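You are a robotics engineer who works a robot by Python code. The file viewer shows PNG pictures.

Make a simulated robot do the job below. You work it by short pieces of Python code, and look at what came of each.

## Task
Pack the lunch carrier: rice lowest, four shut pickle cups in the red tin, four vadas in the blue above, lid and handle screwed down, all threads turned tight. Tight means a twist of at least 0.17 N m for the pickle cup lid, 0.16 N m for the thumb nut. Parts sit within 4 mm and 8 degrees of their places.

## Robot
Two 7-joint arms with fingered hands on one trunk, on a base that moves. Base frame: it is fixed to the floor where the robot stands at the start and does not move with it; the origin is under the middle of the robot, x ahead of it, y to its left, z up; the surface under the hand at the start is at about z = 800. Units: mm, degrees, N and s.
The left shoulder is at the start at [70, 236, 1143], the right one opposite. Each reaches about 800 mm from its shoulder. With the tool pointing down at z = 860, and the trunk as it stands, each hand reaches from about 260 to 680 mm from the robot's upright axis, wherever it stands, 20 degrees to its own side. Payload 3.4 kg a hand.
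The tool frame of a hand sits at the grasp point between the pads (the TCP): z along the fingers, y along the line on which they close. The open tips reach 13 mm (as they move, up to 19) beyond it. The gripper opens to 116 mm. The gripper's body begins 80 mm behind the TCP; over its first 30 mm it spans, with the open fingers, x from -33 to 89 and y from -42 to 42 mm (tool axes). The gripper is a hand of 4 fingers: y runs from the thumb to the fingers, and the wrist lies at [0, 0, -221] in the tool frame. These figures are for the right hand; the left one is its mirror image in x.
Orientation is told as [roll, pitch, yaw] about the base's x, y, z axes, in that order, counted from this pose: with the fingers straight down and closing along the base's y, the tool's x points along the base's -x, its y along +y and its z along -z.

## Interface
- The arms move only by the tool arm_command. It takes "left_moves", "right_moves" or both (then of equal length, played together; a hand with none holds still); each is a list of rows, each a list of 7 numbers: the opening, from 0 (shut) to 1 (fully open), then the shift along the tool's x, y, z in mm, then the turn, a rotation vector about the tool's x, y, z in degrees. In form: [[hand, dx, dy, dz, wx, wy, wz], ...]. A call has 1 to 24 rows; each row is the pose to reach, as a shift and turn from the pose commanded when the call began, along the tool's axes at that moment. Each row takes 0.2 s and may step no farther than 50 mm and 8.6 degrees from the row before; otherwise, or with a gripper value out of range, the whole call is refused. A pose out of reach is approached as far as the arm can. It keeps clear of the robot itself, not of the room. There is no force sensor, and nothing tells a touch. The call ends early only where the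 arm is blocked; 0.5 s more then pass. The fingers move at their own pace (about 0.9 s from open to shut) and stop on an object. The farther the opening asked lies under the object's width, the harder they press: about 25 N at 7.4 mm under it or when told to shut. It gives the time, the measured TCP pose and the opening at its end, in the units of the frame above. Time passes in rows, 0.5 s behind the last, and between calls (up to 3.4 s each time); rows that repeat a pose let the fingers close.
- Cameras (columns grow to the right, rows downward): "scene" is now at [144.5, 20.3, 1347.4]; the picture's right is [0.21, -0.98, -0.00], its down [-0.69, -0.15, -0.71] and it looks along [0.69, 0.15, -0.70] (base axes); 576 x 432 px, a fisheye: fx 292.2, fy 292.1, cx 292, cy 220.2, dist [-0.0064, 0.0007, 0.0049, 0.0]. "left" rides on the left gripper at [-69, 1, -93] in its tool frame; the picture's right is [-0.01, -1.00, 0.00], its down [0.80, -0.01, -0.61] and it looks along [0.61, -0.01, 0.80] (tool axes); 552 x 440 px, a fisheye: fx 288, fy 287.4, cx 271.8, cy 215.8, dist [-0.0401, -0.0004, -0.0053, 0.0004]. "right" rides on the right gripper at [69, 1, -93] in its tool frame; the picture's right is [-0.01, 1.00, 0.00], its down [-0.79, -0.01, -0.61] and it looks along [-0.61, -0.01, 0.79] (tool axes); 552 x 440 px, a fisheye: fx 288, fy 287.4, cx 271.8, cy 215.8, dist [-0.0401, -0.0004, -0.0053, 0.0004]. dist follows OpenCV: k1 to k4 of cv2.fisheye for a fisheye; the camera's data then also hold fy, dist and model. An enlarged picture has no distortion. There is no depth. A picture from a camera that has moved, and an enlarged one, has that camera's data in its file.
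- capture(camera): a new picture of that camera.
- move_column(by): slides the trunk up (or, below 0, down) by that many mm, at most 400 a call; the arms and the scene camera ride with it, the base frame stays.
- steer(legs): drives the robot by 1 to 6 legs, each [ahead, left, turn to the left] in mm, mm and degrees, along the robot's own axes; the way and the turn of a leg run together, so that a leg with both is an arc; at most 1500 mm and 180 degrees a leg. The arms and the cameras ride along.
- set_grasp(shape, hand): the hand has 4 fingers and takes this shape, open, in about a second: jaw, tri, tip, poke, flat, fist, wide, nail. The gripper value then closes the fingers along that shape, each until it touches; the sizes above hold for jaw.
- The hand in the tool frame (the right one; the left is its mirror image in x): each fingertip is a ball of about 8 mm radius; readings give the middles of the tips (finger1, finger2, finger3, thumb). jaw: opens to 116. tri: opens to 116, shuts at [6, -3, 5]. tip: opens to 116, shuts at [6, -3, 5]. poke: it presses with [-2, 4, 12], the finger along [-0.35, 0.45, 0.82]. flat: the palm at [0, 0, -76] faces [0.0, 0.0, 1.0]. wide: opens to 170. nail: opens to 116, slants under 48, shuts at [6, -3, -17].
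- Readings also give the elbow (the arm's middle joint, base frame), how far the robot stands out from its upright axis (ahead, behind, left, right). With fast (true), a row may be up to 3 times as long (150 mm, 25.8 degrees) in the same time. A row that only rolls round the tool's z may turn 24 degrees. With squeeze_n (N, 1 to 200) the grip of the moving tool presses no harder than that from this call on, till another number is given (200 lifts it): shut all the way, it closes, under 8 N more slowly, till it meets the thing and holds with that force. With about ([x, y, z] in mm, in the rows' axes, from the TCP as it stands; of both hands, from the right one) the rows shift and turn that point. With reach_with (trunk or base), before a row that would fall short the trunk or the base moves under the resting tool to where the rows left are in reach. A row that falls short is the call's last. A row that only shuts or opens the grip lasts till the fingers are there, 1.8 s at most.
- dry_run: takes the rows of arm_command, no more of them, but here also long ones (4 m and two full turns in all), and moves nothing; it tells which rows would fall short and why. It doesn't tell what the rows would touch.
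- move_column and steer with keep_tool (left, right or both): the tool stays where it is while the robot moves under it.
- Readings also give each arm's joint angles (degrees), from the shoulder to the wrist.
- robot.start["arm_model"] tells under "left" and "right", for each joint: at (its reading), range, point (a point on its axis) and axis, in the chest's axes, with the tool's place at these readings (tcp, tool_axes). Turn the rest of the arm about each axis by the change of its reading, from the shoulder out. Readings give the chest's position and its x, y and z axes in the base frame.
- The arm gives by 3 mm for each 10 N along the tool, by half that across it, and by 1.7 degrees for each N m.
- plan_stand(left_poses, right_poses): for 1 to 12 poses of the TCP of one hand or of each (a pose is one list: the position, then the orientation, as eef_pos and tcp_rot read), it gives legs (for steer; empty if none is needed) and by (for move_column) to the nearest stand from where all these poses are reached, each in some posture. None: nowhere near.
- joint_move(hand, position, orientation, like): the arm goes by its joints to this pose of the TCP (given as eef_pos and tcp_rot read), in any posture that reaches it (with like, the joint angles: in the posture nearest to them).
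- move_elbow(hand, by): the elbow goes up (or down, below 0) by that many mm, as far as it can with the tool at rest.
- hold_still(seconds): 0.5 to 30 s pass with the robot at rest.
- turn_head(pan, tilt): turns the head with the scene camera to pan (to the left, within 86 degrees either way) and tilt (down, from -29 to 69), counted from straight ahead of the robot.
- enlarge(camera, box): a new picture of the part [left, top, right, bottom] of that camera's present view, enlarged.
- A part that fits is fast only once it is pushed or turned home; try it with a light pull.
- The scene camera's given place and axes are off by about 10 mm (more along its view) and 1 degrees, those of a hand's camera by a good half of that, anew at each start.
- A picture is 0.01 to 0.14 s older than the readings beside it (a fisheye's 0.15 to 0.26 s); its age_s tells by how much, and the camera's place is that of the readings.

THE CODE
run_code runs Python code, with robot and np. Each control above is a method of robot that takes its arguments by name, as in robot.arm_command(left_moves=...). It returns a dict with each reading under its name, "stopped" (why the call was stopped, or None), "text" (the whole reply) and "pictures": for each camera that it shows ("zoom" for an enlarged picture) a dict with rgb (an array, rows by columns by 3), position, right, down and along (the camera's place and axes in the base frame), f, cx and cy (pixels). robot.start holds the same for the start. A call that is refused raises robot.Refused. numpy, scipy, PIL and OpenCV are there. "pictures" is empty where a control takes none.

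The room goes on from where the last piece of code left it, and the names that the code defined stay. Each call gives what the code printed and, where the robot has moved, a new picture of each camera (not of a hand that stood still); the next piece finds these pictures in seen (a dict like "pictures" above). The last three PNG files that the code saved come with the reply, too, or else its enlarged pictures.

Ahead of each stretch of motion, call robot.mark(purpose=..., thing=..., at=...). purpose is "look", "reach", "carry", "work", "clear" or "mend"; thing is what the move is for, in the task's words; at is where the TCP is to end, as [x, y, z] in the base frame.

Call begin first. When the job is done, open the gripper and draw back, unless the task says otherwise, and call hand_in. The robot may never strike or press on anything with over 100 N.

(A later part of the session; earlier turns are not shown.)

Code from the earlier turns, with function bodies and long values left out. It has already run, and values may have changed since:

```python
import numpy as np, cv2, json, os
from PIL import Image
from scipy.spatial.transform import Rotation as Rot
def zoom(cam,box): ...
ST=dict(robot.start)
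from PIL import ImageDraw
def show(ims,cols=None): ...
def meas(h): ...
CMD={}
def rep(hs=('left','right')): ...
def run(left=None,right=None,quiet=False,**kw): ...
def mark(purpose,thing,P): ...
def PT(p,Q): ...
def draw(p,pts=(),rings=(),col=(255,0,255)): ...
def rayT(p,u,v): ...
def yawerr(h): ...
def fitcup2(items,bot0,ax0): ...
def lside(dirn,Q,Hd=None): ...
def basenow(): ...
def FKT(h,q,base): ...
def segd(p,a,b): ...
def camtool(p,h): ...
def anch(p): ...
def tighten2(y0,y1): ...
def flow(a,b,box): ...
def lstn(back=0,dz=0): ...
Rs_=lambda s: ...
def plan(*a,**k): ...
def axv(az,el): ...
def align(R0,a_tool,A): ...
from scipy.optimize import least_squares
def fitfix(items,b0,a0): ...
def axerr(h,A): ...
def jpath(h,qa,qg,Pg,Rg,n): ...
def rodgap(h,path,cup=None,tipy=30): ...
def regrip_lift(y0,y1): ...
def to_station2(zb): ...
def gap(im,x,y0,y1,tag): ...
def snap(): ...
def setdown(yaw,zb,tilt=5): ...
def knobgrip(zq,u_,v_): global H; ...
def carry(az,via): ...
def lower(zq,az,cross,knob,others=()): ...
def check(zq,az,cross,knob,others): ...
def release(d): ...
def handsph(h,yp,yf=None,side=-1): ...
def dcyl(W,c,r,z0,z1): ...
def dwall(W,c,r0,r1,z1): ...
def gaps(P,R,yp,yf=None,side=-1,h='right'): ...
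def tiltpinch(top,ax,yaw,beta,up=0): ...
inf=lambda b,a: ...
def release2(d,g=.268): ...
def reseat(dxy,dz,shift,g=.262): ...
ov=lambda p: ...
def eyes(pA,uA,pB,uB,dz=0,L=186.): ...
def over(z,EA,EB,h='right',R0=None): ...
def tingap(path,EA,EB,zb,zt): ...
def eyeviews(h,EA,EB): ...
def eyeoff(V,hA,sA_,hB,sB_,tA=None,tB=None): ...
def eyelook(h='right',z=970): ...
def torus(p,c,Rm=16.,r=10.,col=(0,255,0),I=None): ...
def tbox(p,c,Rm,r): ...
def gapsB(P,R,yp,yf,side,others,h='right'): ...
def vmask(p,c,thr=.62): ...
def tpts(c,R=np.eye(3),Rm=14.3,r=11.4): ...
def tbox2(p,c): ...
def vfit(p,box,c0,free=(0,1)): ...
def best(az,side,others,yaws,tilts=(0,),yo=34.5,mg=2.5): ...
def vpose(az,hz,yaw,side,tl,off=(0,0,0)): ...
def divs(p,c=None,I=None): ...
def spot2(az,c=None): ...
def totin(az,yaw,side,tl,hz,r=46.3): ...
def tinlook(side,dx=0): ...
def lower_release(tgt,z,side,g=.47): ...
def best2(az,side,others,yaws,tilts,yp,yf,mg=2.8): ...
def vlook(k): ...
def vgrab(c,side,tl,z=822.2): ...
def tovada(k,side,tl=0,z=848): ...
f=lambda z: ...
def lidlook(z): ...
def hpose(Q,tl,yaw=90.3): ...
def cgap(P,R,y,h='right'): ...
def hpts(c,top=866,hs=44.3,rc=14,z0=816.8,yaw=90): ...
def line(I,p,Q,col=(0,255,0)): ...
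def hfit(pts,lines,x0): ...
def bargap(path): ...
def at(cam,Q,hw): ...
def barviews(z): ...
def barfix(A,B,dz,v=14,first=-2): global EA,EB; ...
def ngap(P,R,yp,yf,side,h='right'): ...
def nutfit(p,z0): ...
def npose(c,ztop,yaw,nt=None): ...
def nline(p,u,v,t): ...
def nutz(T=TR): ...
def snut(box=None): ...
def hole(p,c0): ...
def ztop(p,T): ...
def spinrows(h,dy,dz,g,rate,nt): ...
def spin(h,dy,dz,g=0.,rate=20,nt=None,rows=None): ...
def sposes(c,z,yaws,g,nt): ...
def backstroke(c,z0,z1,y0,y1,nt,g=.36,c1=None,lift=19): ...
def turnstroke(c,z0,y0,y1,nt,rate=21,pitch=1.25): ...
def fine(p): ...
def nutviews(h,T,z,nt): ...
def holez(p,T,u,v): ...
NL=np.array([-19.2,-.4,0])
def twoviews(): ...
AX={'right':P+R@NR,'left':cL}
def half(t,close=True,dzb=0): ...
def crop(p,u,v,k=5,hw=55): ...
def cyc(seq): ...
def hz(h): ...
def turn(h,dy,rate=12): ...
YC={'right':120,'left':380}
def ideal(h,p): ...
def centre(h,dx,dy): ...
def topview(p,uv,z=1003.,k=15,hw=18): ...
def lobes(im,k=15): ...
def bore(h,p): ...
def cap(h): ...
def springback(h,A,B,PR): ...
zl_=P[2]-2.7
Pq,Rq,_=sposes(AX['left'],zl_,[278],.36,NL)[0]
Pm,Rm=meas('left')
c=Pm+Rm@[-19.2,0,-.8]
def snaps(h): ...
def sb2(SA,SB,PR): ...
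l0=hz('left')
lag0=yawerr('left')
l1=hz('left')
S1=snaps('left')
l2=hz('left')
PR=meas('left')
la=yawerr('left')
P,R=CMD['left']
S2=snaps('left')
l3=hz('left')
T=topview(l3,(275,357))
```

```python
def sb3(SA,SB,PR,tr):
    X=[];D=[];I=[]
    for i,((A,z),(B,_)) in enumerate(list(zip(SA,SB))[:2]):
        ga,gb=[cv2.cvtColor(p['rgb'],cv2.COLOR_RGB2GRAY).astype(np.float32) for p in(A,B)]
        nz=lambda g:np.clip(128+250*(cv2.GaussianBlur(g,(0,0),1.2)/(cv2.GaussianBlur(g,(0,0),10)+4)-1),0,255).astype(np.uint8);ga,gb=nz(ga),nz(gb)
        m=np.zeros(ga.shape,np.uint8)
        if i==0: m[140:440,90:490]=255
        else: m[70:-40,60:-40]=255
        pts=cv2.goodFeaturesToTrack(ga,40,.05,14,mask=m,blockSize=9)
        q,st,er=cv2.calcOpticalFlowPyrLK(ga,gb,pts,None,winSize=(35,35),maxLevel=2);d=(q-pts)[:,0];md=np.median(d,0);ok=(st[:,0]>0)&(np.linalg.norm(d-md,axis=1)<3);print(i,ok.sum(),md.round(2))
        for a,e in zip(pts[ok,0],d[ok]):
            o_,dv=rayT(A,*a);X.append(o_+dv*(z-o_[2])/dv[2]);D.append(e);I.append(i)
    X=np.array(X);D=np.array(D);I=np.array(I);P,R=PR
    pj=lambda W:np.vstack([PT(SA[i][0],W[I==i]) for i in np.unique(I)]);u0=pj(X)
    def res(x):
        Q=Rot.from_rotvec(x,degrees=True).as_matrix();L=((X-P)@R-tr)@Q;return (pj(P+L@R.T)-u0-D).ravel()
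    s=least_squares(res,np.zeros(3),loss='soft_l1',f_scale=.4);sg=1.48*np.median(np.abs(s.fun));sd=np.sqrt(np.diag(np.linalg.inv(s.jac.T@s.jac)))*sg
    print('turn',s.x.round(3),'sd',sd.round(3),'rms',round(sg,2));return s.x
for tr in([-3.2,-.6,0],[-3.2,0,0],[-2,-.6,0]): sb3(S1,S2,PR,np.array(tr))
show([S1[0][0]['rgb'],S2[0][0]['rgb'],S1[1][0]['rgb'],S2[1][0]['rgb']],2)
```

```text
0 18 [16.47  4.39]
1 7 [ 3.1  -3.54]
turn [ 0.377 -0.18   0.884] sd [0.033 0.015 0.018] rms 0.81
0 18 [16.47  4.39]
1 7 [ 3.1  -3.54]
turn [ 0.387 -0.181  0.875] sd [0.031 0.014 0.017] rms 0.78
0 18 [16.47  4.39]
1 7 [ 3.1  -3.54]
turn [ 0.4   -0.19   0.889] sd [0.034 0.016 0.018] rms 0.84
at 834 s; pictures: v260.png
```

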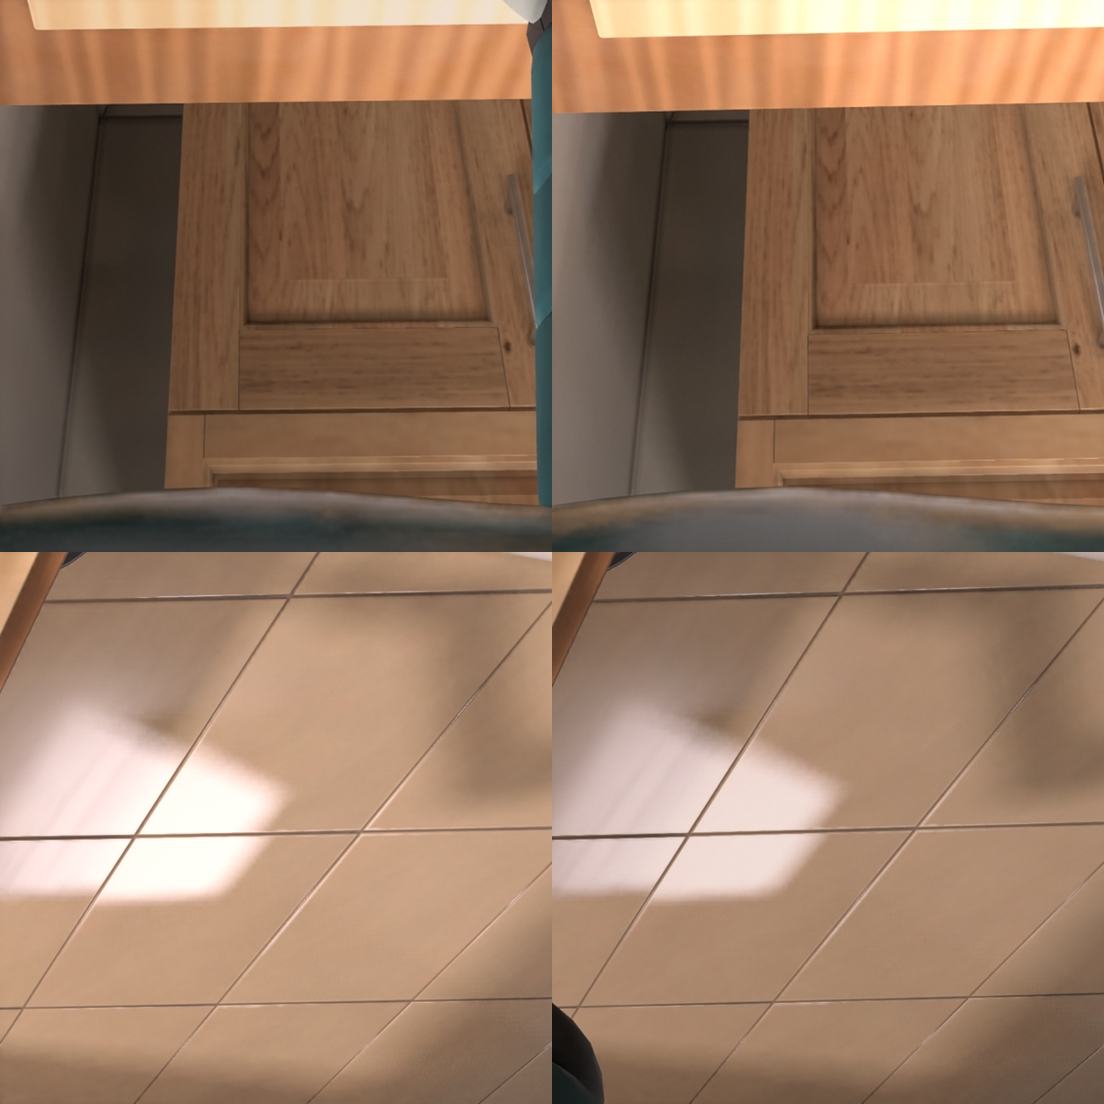

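```python
P,R=CMD['left'];mark('work','thumb nut',CMD['right'][0]);run(left=[(P,R,0.)]*5,quiet=True);print(ST['left_fingertips'])
rep(['right']);r0=hz('right');Tr=[topview(r0,(268,299))];ims=[r0['rgb']];print(lobes(Tr[0]))
for a in(3.5,3.5):
    turn('right',a,rate=2);cap('right');cap('right');r1=hz('right');ims.append(r1['rgb'])
show(ims)
```

```text
[[-19.2, 20.2, 4.2], [18.3, 4.8, 2.7], [18.4, -5.1, 3.3], [-17.7, -19.4, 3.9]]
right at [ 742.8 -380.1 1001.7] [ 1.000e-01 -5.000e-01  1.195e+02] err [ 2.7 -2.4  0.5] [ 0.38  0.33 -0.5 ] w 8.3 j [89, 30, -81, 79, -92, 97, 18]
[np.float64(23.5), np.float64(0.07), np.float64(23.4), np.float64(0.17)]
right yaw 116.5 turned 1463.5 lag -0.10 err [ 2.1 -1.7  0.7] tips [[19.0, 5.7, 3.7], [-18.4, 17.5, 3.8], [-18.8, -19.5, 3.5], [19.4, -4.0, 3.5]] j7 18.2 21.5
right yaw 113.0 turned 1467.0 lag 0.30 err [ 2.7 -1.2  0.8] tips [[19.0, 5.7, 3.7], [-18.4, 17.5, 3.8], [-18.6, -19.8, 3.7], [19.4, -4.0, 3.5]] j7 21.5 24.8
at 839 s; pictures: scene, right, left, v261.png
```

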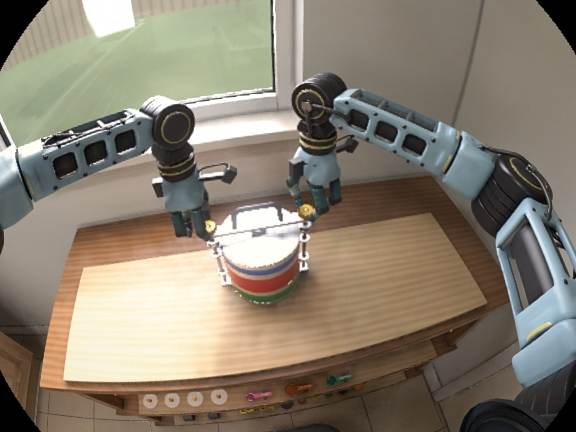

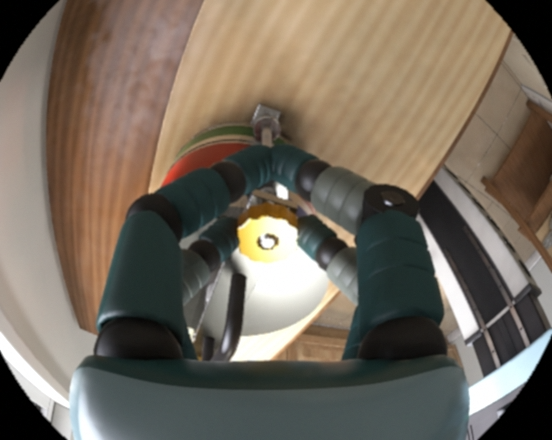

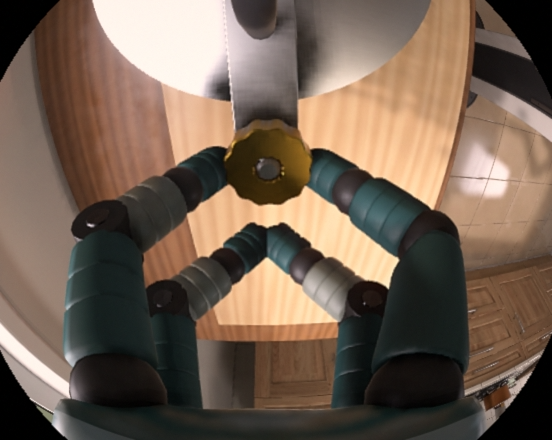

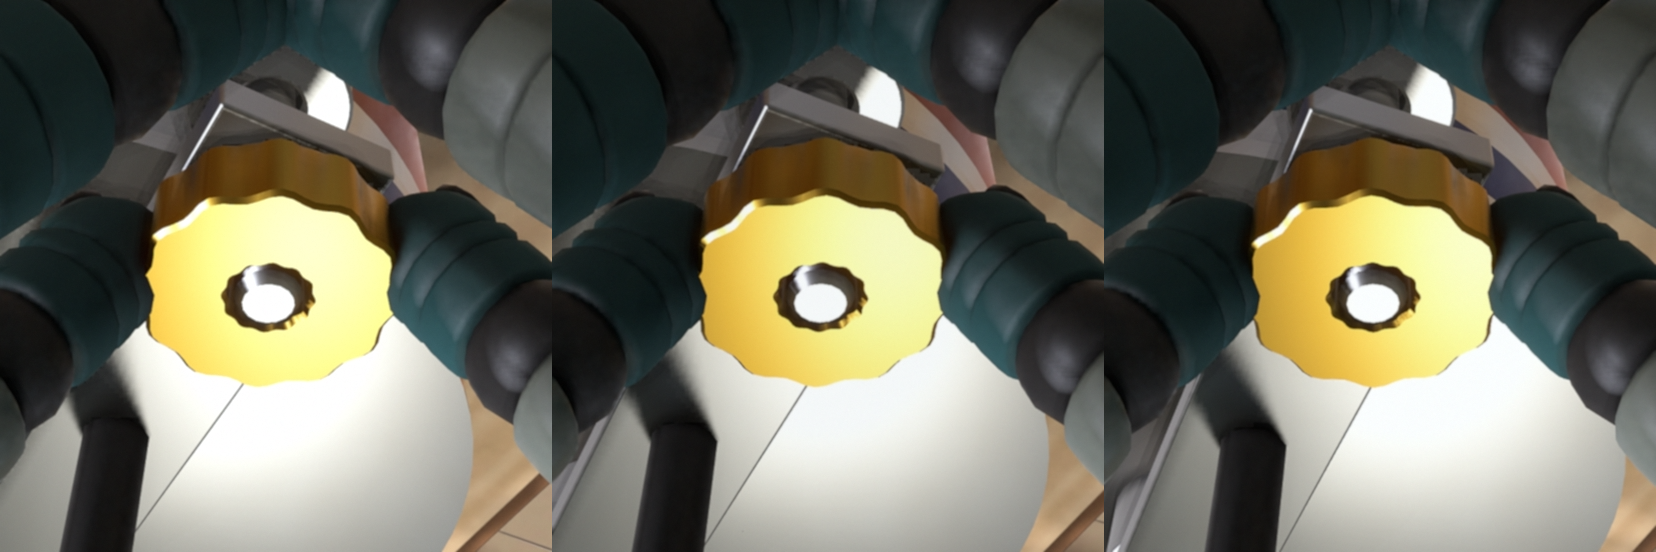

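```python
Tr.append(topview(r1,(269,298)));print([lobes(t) for t in Tr])
turn('right',3.5,rate=2);cap('right');cap('right');r2=hz('right');Tr.append(topview(r2,(269,298)));print(lobes(Tr[-1]));rep()
show([r2['rgb']]+Tr,2)
```

```text
[[np.float64(23.5), np.float64(0.07), np.float64(23.4), np.float64(0.17)], [np.float64(23.4), np.float64(0.07), np.float64(23.9), np.float64(0.17)]]
right yaw 109.5 turned 1470.5 lag 0.50 err [ 2.5 -0.7  1.7] tips [[19.0, 5.7, 3.7], [-18.4, 17.5, 3.8], [-18.6, -19.8, 3.7], [19.4, -4.0, 3.5]] j7 24.8 28.4
[np.float64(23.3), np.float64(0.06), np.float64(23.8), np.float64(0.16)]
left at [ 729.4 -155.4 1000.2] [ -0.1  -0.1 -91.4] err [-0.6  1.9 -1.8] [-0.1  0.1  0.6] w 17.4 j [108, 20, -110, 78, 110, -80, 52]
right at [ 739.4 -379.9 1002.9] [ 1.0e-01 -2.0e-01  1.1e+02] err [ 2.5 -0.7  1.7] [0.15 0.16 0.5 ] w 7.8 j [88, 31, -81, 80, -93, 98, 28]
at 840 s; pictures: scene, right, v262.png
```

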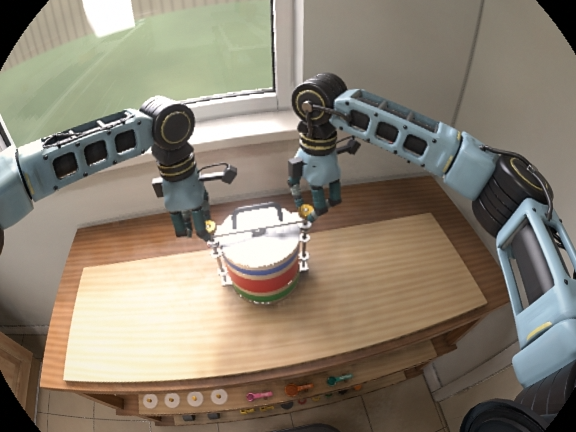

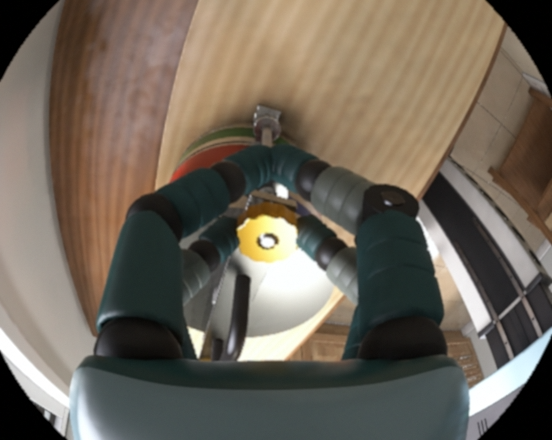

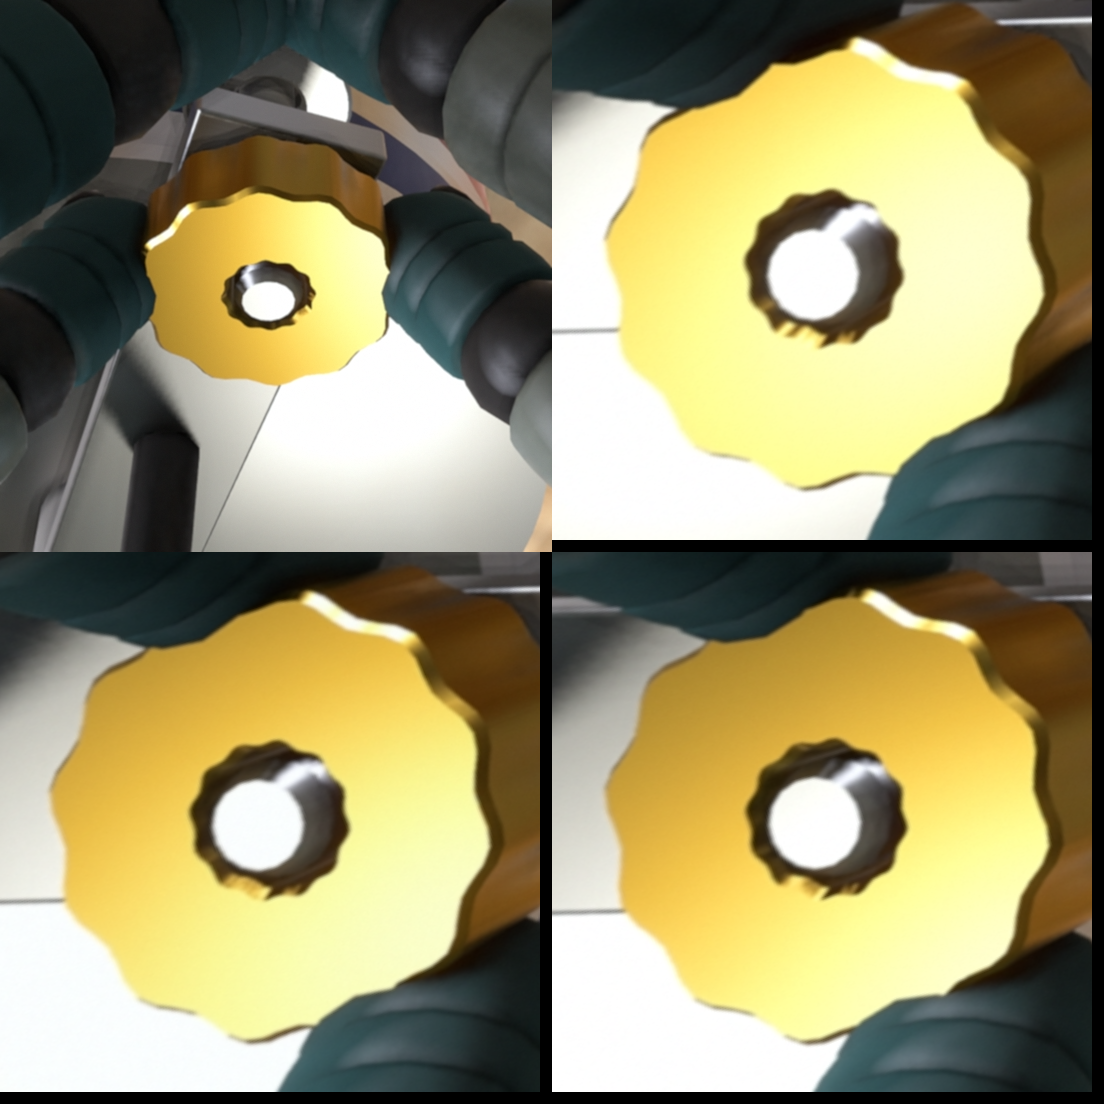

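```python
l0=hz('left');ims=[l0['rgb']];print('start lag %.2f'%yawerr('left'))
for a in(3.5,3.5):
    turn('left',a,rate=2);cap('left');cap('left');l1=hz('left');ims.append(l1['rgb'])
S1=snaps('left');PR=meas('left');show(ims);rep()
```

```text
start lag 0.60
left yaw 264.5 turned 1443.5 lag 0.60 err [ 0.   2.7 -1.9] tips [[-18.5, 19.2, 3.8], [18.3, 4.8, 2.7], [18.4, -5.1, 3.3], [-18.9, -19.3, 3.7]] j7 51.9 48.1
left yaw 261.0 turned 1447.0 lag 0.60 err [-1.   1.9 -1.6] tips [[-18.5, 19.2, 3.8], [18.3, 4.8, 2.7], [18.4, -5.1, 3.3], [-20.3, -18.9, 4.6]] j7 48.1 44.5
left at [ 731.3 -155.7 1000.3] [ -0.3  -0.1 -98.4] err [-1.   1.9 -1.6] [-0.05  0.31  0.6 ] w 17.4 j [108, 20, -110, 77, 109, -81, 44]
right at [ 739.3 -380.1 1002.9] [ 1.000e-01 -2.000e-01  1.099e+02] err [ 2.4 -0.9  1.7] [0.15 0.16 0.4 ] w 7.8 j [88, 31, -81, 80, -92, 98, 28]
at 845 s; pictures: scene, left, v263.png
```

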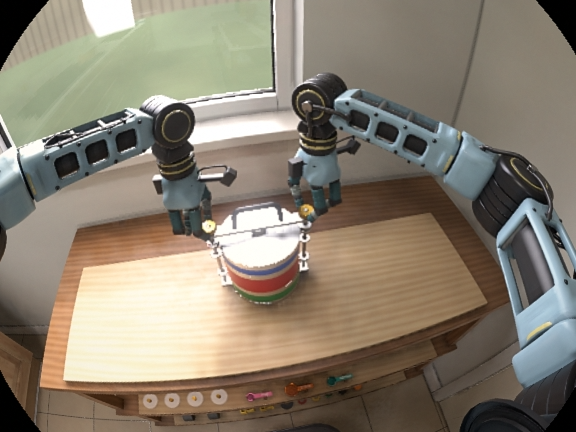

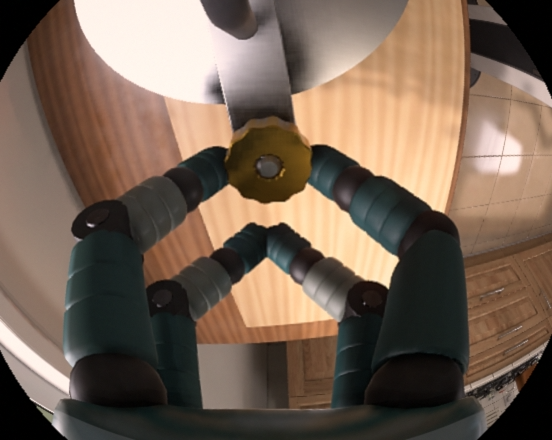

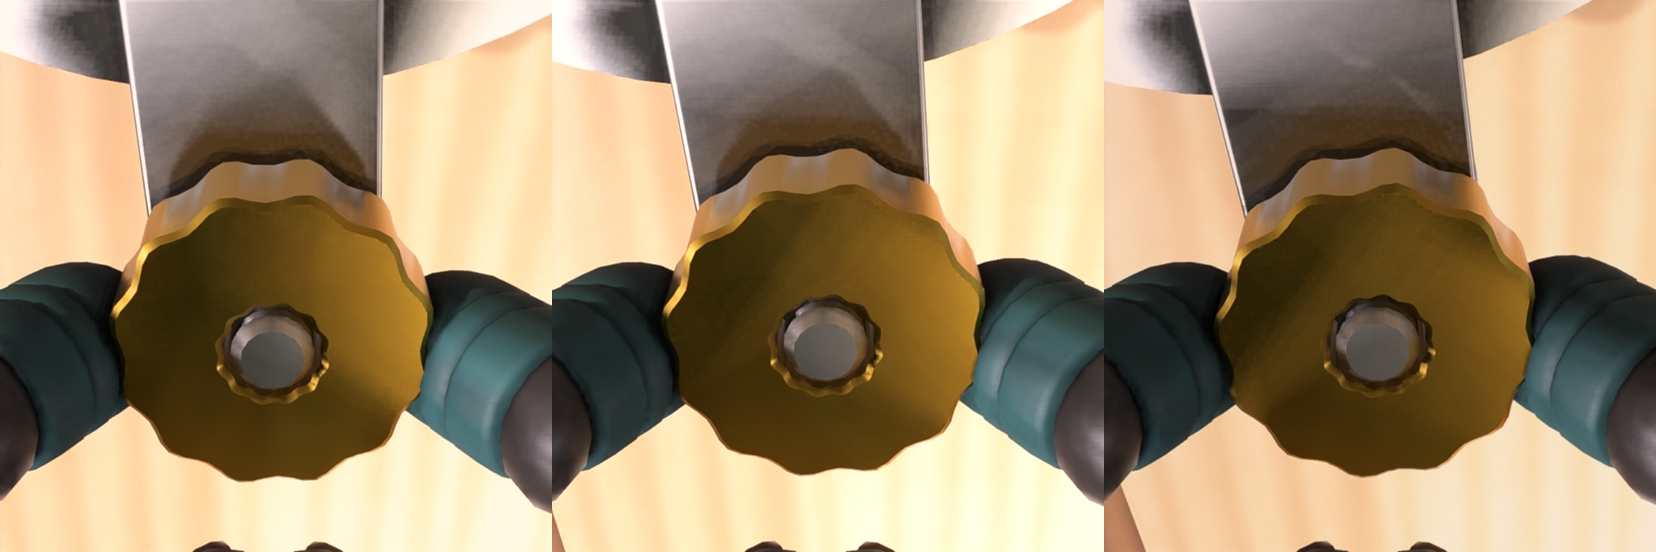

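```python
ims=[l1['rgb']]
for a in(3.5,3.5):
    turn('left',a,rate=2);cap('left');cap('left');l1=hz('left');ims.append(l1['rgb'])
    if yawerr('left')>.95: break
cap('left');S1=snaps('left');A_=cap('left');PR=meas('left');show(ims);rep()
```

```text
left yaw 257.5 turned 1450.5 lag 0.40 err [-0.7  1.7 -1.6] tips [[-18.5, 19.2, 3.8], [18.3, 4.8, 2.7], [18.4, -5.1, 3.3], [-20.3, -18.9, 4.6]] j7 44.5 40.7
left yaw 254.0 turned 1454.0 lag 0.40 err [-0.6  1.2 -2.3] tips [[-18.5, 19.2, 3.8], [18.3, 4.8, 2.7], [18.4, -5.1, 3.3], [-18.9, -19.1, 3.5]] j7 40.7 37.2
left at [ 733.9 -157.   999.6] [-1.000e-01 -1.000e-01 -1.056e+02] err [-0.6  1.2 -2.3] [-0.07  0.12  0.4 ] w 17.3 j [107, 20, -108, 76, 108, -82, 37]
right at [ 739.3 -380.2 1002.8] [ 1.000e-01 -2.000e-01  1.099e+02] err [ 2.3 -1.   1.6] [0.15 0.16 0.4 ] w 7.8 j [88, 31, -81, 80, -92, 98, 28]
at 849 s; pictures: scene, left, v264.png
```

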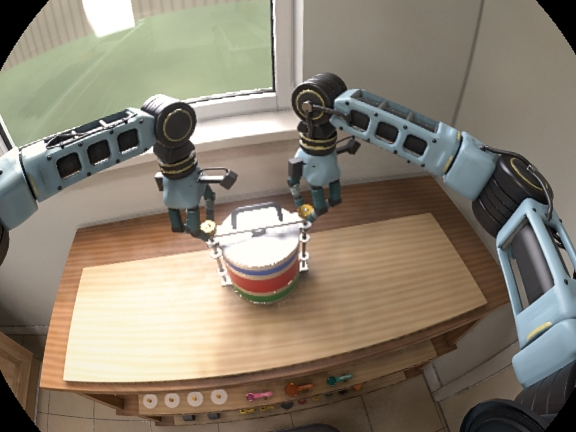

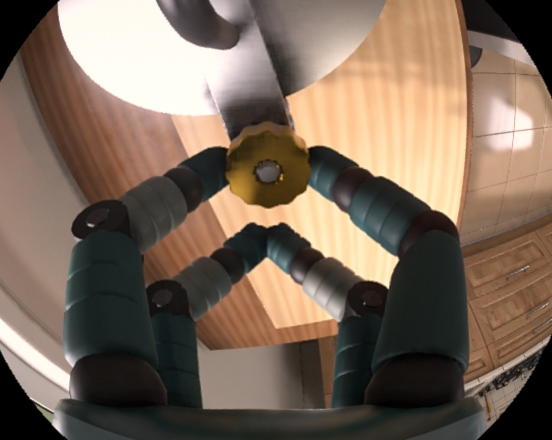

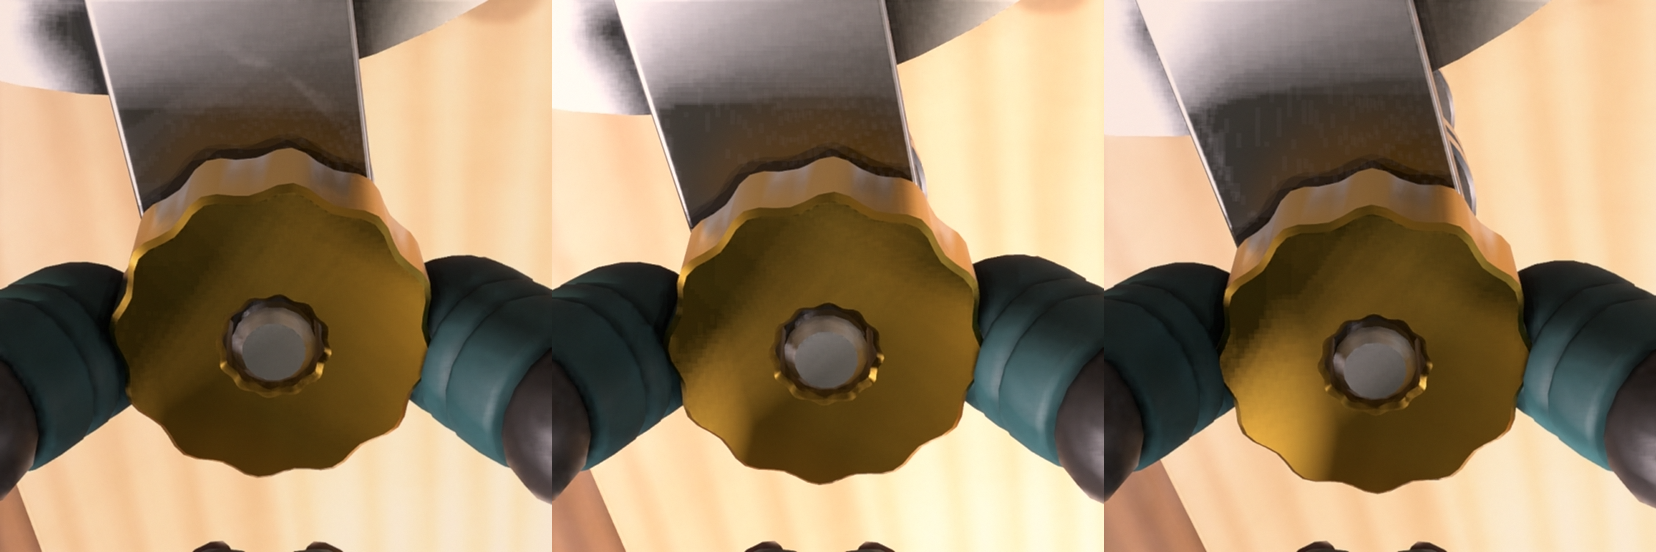

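```python
BX=[([470,270,540,350],300),([475,90,545,230],0),([300,342,345,392],150)]
def snaps2(h,BX): cap(h);cap(h);return [(anch(zoom(h,b)),z) for b,z in BX]
def sb4(SA,SB,PR,tr,mk=None):
    X=[];D=[];I=[]
    for i,((A,z),(B,_)) in enumerate(zip(SA,SB)):
        ga,gb=[cv2.cvtColor(p['rgb'],cv2.COLOR_RGB2GRAY).astype(np.float32) for p in(A,B)]
        nz=lambda g:np.clip(128+250*(cv2.GaussianBlur(g,(0,0),1.2)/(cv2.GaussianBlur(g,(0,0),10)+4)-1),0,255).astype(np.uint8)
        hsv=[cv2.cvtColor(cv2.GaussianBlur(p['rgb'],(0,0),2),cv2.COLOR_RGB2HSV) for p in(A,B)];bad=np.any([((q[...,0]>60)&(q[...,0]<115)&(q[...,1]>40))|(q[...,2]<22) for q in hsv],0).astype(np.uint8)
        ga,gb=nz(ga),nz(gb);m=np.zeros(ga.shape,np.uint8);m[35:-35,35:-35]=255;m[cv2.dilate(cv2.morphologyEx(bad,cv2.MORPH_OPEN,np.ones((9,9))),np.ones((60,60)))>0]=0
        pts=cv2.goodFeaturesToTrack(ga,40,.05,14,mask=m,blockSize=9)
        if pts is None: continue
        q,st,er=cv2.calcOpticalFlowPyrLK(ga,gb,pts,None,winSize=(35,35),maxLevel=2);d=(q-pts)[:,0];md=np.median(d,0);ok=(st[:,0]>0)&(np.linalg.norm(d-md,axis=1)<3);print(' patch',i,ok.sum(),md.round(2))
        for a,e in zip(pts[ok,0],d[ok]):
            o_,dv=rayT(A,*a);X.append(o_+dv*min((z-o_[2])/dv[2],2500/np.linalg.norm(dv)) if dv[2]<0 else o_+dv*2000);D.append(e);I.append(i)
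    X=np.array(X);D=np.array(D);I=np.array(I);P,R=PR
    pj=lambda W:np.vstack([PT(SA[i][0],W[I==i]) for i in np.unique(I)]);u0=pj(X)
    def res(x):
        Q=Rot.from_rotvec(x,degrees=True).as_matrix();L=((X-P)@R-tr)@Q;return (pj(P+L@R.T)-u0-D).ravel()
    s=least_squares(res,np.zeros(3),loss='soft_l1',f_scale=.4);sg=1.48*np.median(np.abs(s.fun));sd=np.sqrt(np.diag(np.linalg.inv(s.jac.T@s.jac)))*sg
    print('turn',s.x.round(3),'sd',sd.round(3),'rms',round(sg,2));return s.x
S1=snaps2('left',BX);l1=hz('left');PR=meas('left')
P,R=CMD['left'];mark('clear','thumb nut',P);run(left=[(P,R,.36)]);S2=snaps2('left',BX);l2=hz('left')
f=flow(l1,l2,[200,290,340,430]);print('nut flow',f);tr=np.array([-f[1]/9.3,f[0]/10.4,0])
x=sb4(S1,S2,PR,tr);show([p['rgb'] for p,z in S1]+[l1['rgb'],l2['rgb'],S2[2][0]['rgb']],3)
```

```text
left at [ 733.9 -155.5 1000.8] [-2.000e-01 -1.000e-01 -1.059e+02] err [-0.7  2.7 -1.1] [-0.04  0.22  0.1 ] w 42.1 j [107, 20, -108, 76, 108, -82, 37]
nut flow [-10.31  -4.96]
 patch 0 36 [ 6.51 -2.16]
 patch 1 11 [ 3.04 -4.05]
 patch 2 36 [ 9.77 -1.52]
turn [ 0.058 -0.008  0.3  ] sd [0.001 0.001 0.001] rms 0.15
at 853 s; pictures: scene, left, v265.png
```

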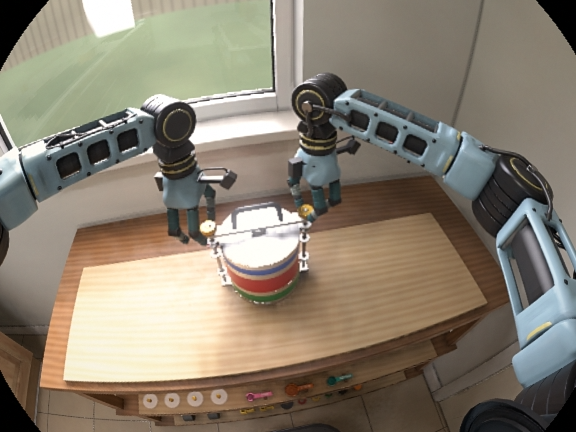

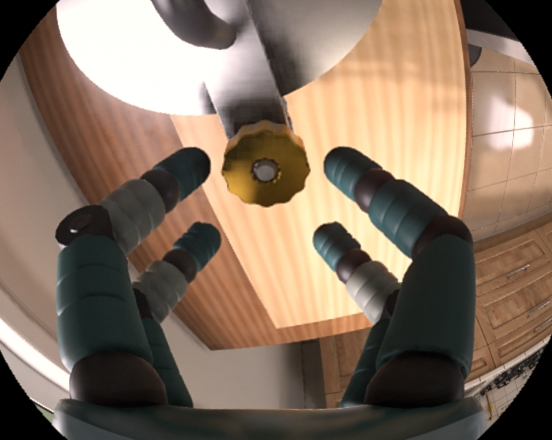

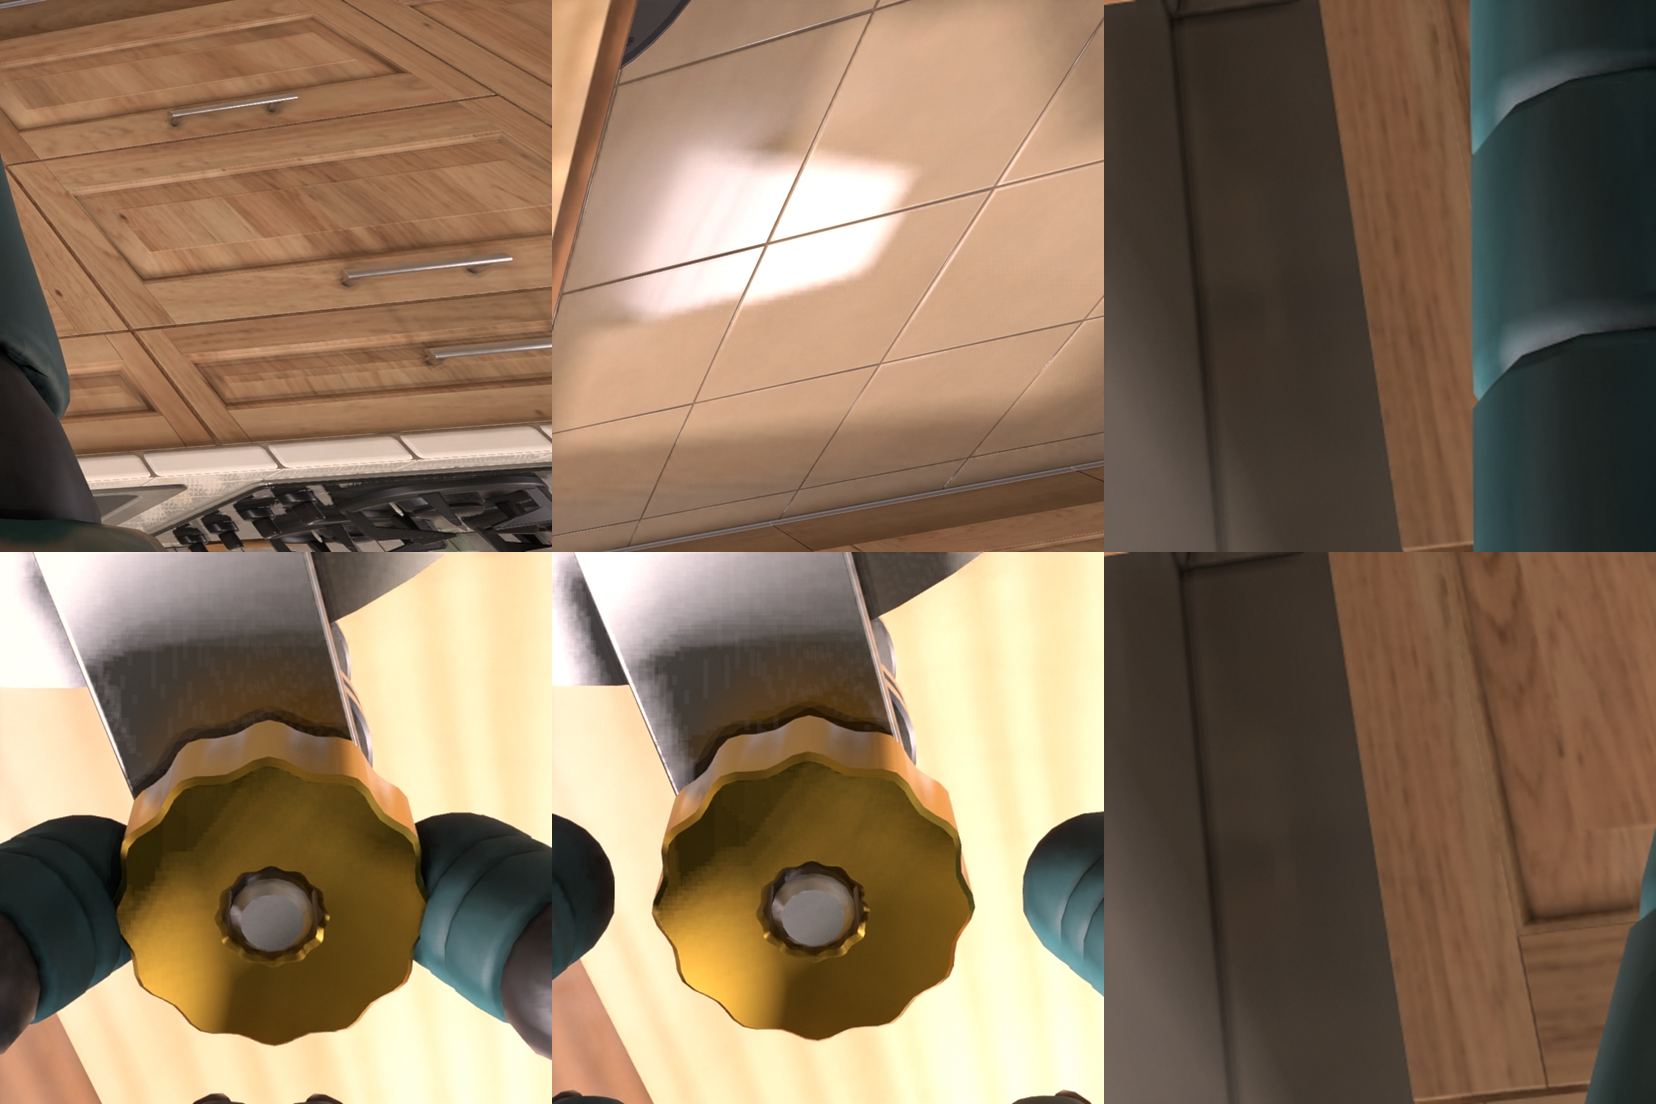

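```python
B_=cap('left')
def sbtrans(A,B,PR,rot,polys,z=809.):
    ga,gb=[cv2.GaussianBlur(np.log(cv2.cvtColor(p['rgb'],cv2.COLOR_RGB2GRAY).astype(np.float32)+10),(0,0),1.) for p in(A,B)]
    ga,gb=[g-cv2.GaussianBlur(g,(0,0),5) for g in(ga,gb)];m=np.zeros(ga.shape,np.uint8)
    for q in polys: cv2.fillPoly(m,[np.array(q)],1)
    vv,uu=np.nonzero(m);X=np.array([(lambda o,d:o+d*(z-o[2])/d[2])(*rayT(A,u,v)) for u,v in zip(uu[::2],vv[::2])]);uv=np.c_[uu[::2],vv[::2]].astype(float);P,R=PR;u0=PT(A,X);Q=Rot.from_rotvec(rot,degrees=True).as_matrix()
    from scipy.ndimage import map_coordinates as mc
    a=mc(ga,uv.T[::-1],order=1)
    def res(t):
        w=uv+PT(A,P+(((X-P)@R-np.r_[t[:2],0])@Q)@R.T)-u0;return mc(gb,w.T[::-1],order=3)*t[2]-a
    s=least_squares(res,[.01,.01,1.],loss='soft_l1',f_scale=.01,diff_step=None,x_scale=[1,1,.1]);sd=np.sqrt(np.diag(np.linalg.inv(s.jac.T@s.jac)))*s.fun.std()*3
    print('tool shift',s.x.round(2),'sd',sd.round(2));return s.x
polys=[[(395,10),(480,10),(478,200),(440,200),(385,130)],[(215,290),(330,290),(330,342),(215,355)],[(140,120),(205,120),(205,140),(150,160)]]
t=sbtrans(A_,B_,PR,x,polys)
for q in polys: sbtrans(A_,B_,PR,x,[q])
I=Image.fromarray(A_['rgb'].copy());d=ImageDraw.Draw(I)
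for q in polys: d.polygon(q,outline=(0,255,0))
show([I,B_['rgb']])
```

```text
tool shift [ 0.   -0.93  0.97] sd [0.03 0.02 0.02]
tool shift [-0.13 -1.    0.98] sd [0.02 0.01 0.01]
tool shift [ 0.42 -0.6   1.  ] sd [0.07 0.04 0.02]
tool shift [ 0.61 -0.56  0.27] sd [0.72 1.06 0.1 ]
at 855 s; pictures: v266.png
```

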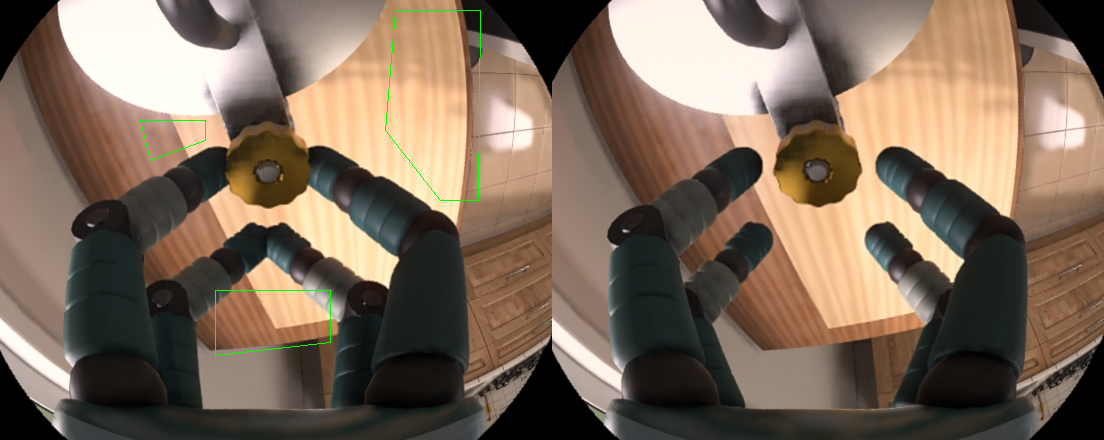

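```python
BXR=[([480,110,545,230],100),([455,50,515,130],0),([262,333,340,357],100)]
S1=snaps2('right',BXR);A_=cap('right');r1=hz('right');PRr=meas('right')
P,R=CMD['right'];mark('clear','thumb nut',P);run(right=[(P,R,.36)]);S2=snaps2('right',BXR);B_=cap('right');r2=hz('right')
polysR=[[(330,10),(490,10),(500,60),(440,165),(340,135)],[(130,15),(215,15),(165,150),(110,165)]]
x=sb4(S1,S2,PRr,np.zeros(3));t=sbtrans(A_,B_,PRr,x,polysR);x=sb4(S1,S2,PRr,np.r_[t[:2],0]);t=sbtrans(A_,B_,PRr,x,polysR)
print('nut flow',flow(r1,r2,[200,240,340,360]))
Fy=-t[1]/.15;print('Fy',Fy,'Fy from tilt',x[0]/1.7/.0047,'twist',x[2]/1.7-Fy*.019)
show([A_['rgb'],B_['rgb'],r1['rgb'],r2['rgb']],2)
```

```text
right at [ 738.4 -380.2 1002.1] [  0.3  -0.2 109.5] err [ 1.5 -1.   0.9] [0.09 0.35 0.  ] w 40.1 j [88, 31, -81, 80, -93, 98, 29]
 patch 0 40 [ 3.51 -3.95]
 patch 1 16 [ 4.04 -5.4 ]
 patch 2 22 [ 7.89 -2.39]
turn [-0.015 -0.036  0.261] sd [0.002 0.002 0.002] rms 0.24
tool shift [0.04 0.11 0.99] sd [0.01 0.   0.  ]
 patch 0 40 [ 3.51 -3.95]
 patch 1 16 [ 4.04 -5.4 ]
 patch 2 22 [ 7.89 -2.39]
turn [-0.013 -0.036  0.262] sd [0.002 0.002 0.002] rms 0.24
tool shift [0.02 0.09 0.99] sd [0.01 0.   0.  ]
nut flow [-1.24  0.81]
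Fy -0.6174034095070742 Fy from tilt -1.601002154929678 twist 0.16612077370970293
at 860 s; pictures: scene, right, v267.png
```

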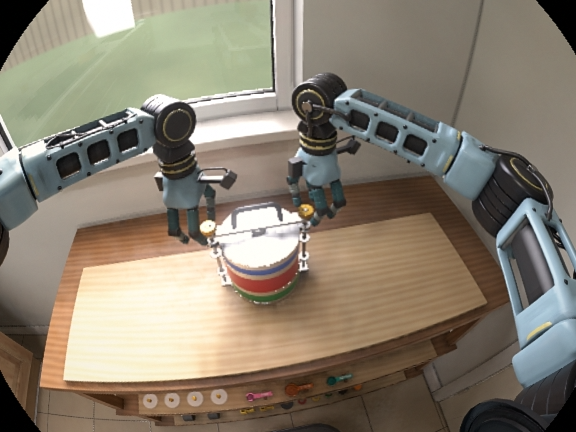

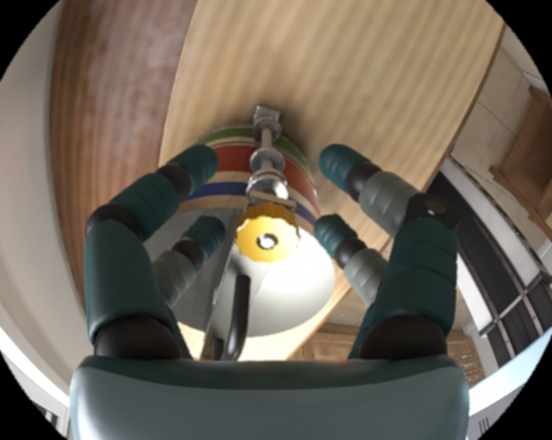

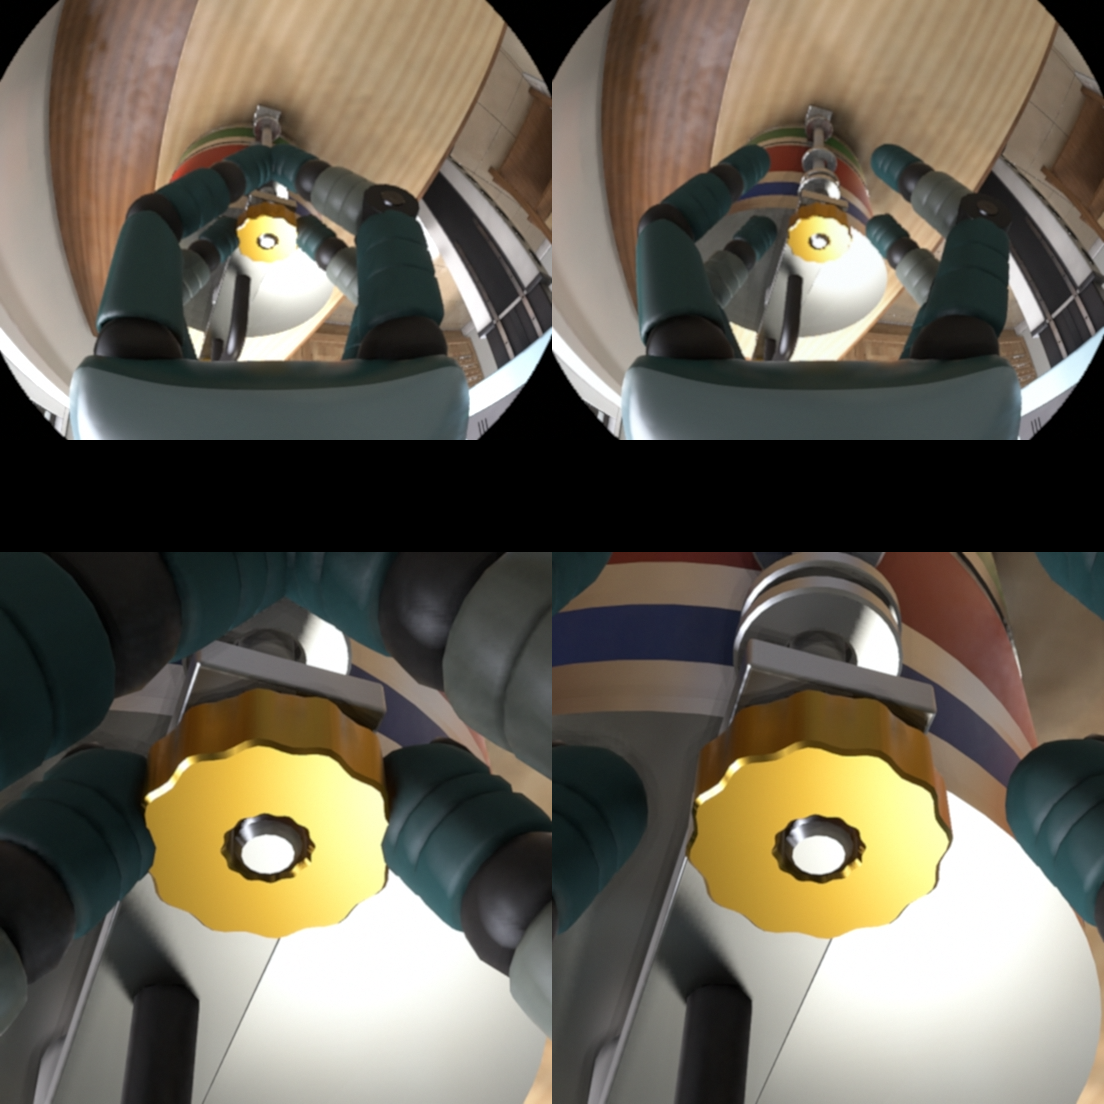

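```python
import inspect
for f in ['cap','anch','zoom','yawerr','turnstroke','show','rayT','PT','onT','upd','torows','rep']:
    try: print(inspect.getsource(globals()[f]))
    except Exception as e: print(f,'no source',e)
pl=hz('left');pr=hz('right');fl=cap('left');fr=cap('right')
from PIL import Image
a=np.hstack([fl['rgb'],fr['rgb']]);Image.fromarray(a).save('/tmp/a.png')
il,ir=ideal('left',pl),ideal('right',pr)
print(type(il),meas('left')[0],meas('right')[0],ST['left_joint angles'],ST['right_joint angles'],BX,BXR,polys,polysR)
il,ir=[np.array(i) for i in(il,ir)];hh=min(il.shape[0],ir.shape[0]);Image.fromarray(np.hstack([il[:hh],ir[:hh]])).save('/tmp/b.png')
```

```text
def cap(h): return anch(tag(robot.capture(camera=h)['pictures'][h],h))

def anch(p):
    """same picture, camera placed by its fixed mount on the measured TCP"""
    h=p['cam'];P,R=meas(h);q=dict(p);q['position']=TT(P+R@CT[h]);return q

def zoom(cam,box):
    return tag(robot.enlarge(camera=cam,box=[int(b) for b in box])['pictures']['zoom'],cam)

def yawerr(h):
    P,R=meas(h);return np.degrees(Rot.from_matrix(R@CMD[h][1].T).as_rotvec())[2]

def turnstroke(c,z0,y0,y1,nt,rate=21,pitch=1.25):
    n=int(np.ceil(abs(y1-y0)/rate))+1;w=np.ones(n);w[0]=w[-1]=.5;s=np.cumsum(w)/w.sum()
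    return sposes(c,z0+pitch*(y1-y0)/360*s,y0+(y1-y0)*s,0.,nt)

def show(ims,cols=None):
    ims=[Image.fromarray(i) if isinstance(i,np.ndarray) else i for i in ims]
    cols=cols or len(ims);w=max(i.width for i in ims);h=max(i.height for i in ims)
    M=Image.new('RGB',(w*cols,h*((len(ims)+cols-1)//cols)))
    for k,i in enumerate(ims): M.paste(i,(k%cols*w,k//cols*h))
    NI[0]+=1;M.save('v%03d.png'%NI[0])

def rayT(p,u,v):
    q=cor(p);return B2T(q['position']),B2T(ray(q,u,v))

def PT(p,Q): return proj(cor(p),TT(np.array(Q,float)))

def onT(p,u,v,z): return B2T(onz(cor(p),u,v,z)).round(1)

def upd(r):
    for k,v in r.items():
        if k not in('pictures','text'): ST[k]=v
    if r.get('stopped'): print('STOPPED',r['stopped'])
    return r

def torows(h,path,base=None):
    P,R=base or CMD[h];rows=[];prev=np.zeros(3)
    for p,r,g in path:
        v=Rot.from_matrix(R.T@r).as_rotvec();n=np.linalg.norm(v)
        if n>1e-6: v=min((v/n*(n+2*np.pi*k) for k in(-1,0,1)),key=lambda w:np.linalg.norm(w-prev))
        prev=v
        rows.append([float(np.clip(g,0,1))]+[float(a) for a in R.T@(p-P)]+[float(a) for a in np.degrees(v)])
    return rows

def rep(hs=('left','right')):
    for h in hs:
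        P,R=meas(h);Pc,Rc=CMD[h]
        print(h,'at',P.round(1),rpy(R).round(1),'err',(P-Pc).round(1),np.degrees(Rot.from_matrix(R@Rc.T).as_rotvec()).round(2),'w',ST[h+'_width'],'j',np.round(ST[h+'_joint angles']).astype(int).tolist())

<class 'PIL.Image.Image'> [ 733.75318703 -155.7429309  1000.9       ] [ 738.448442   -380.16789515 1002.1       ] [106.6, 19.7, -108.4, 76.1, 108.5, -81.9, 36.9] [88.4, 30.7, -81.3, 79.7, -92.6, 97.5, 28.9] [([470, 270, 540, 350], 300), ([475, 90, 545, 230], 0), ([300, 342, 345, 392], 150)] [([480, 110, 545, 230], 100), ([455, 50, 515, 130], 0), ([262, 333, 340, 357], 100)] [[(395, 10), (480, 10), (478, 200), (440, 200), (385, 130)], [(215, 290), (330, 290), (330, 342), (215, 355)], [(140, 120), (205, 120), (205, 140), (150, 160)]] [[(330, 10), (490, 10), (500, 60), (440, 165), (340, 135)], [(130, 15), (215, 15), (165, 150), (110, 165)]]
at 860 s; pictures: a.png, b.png
```

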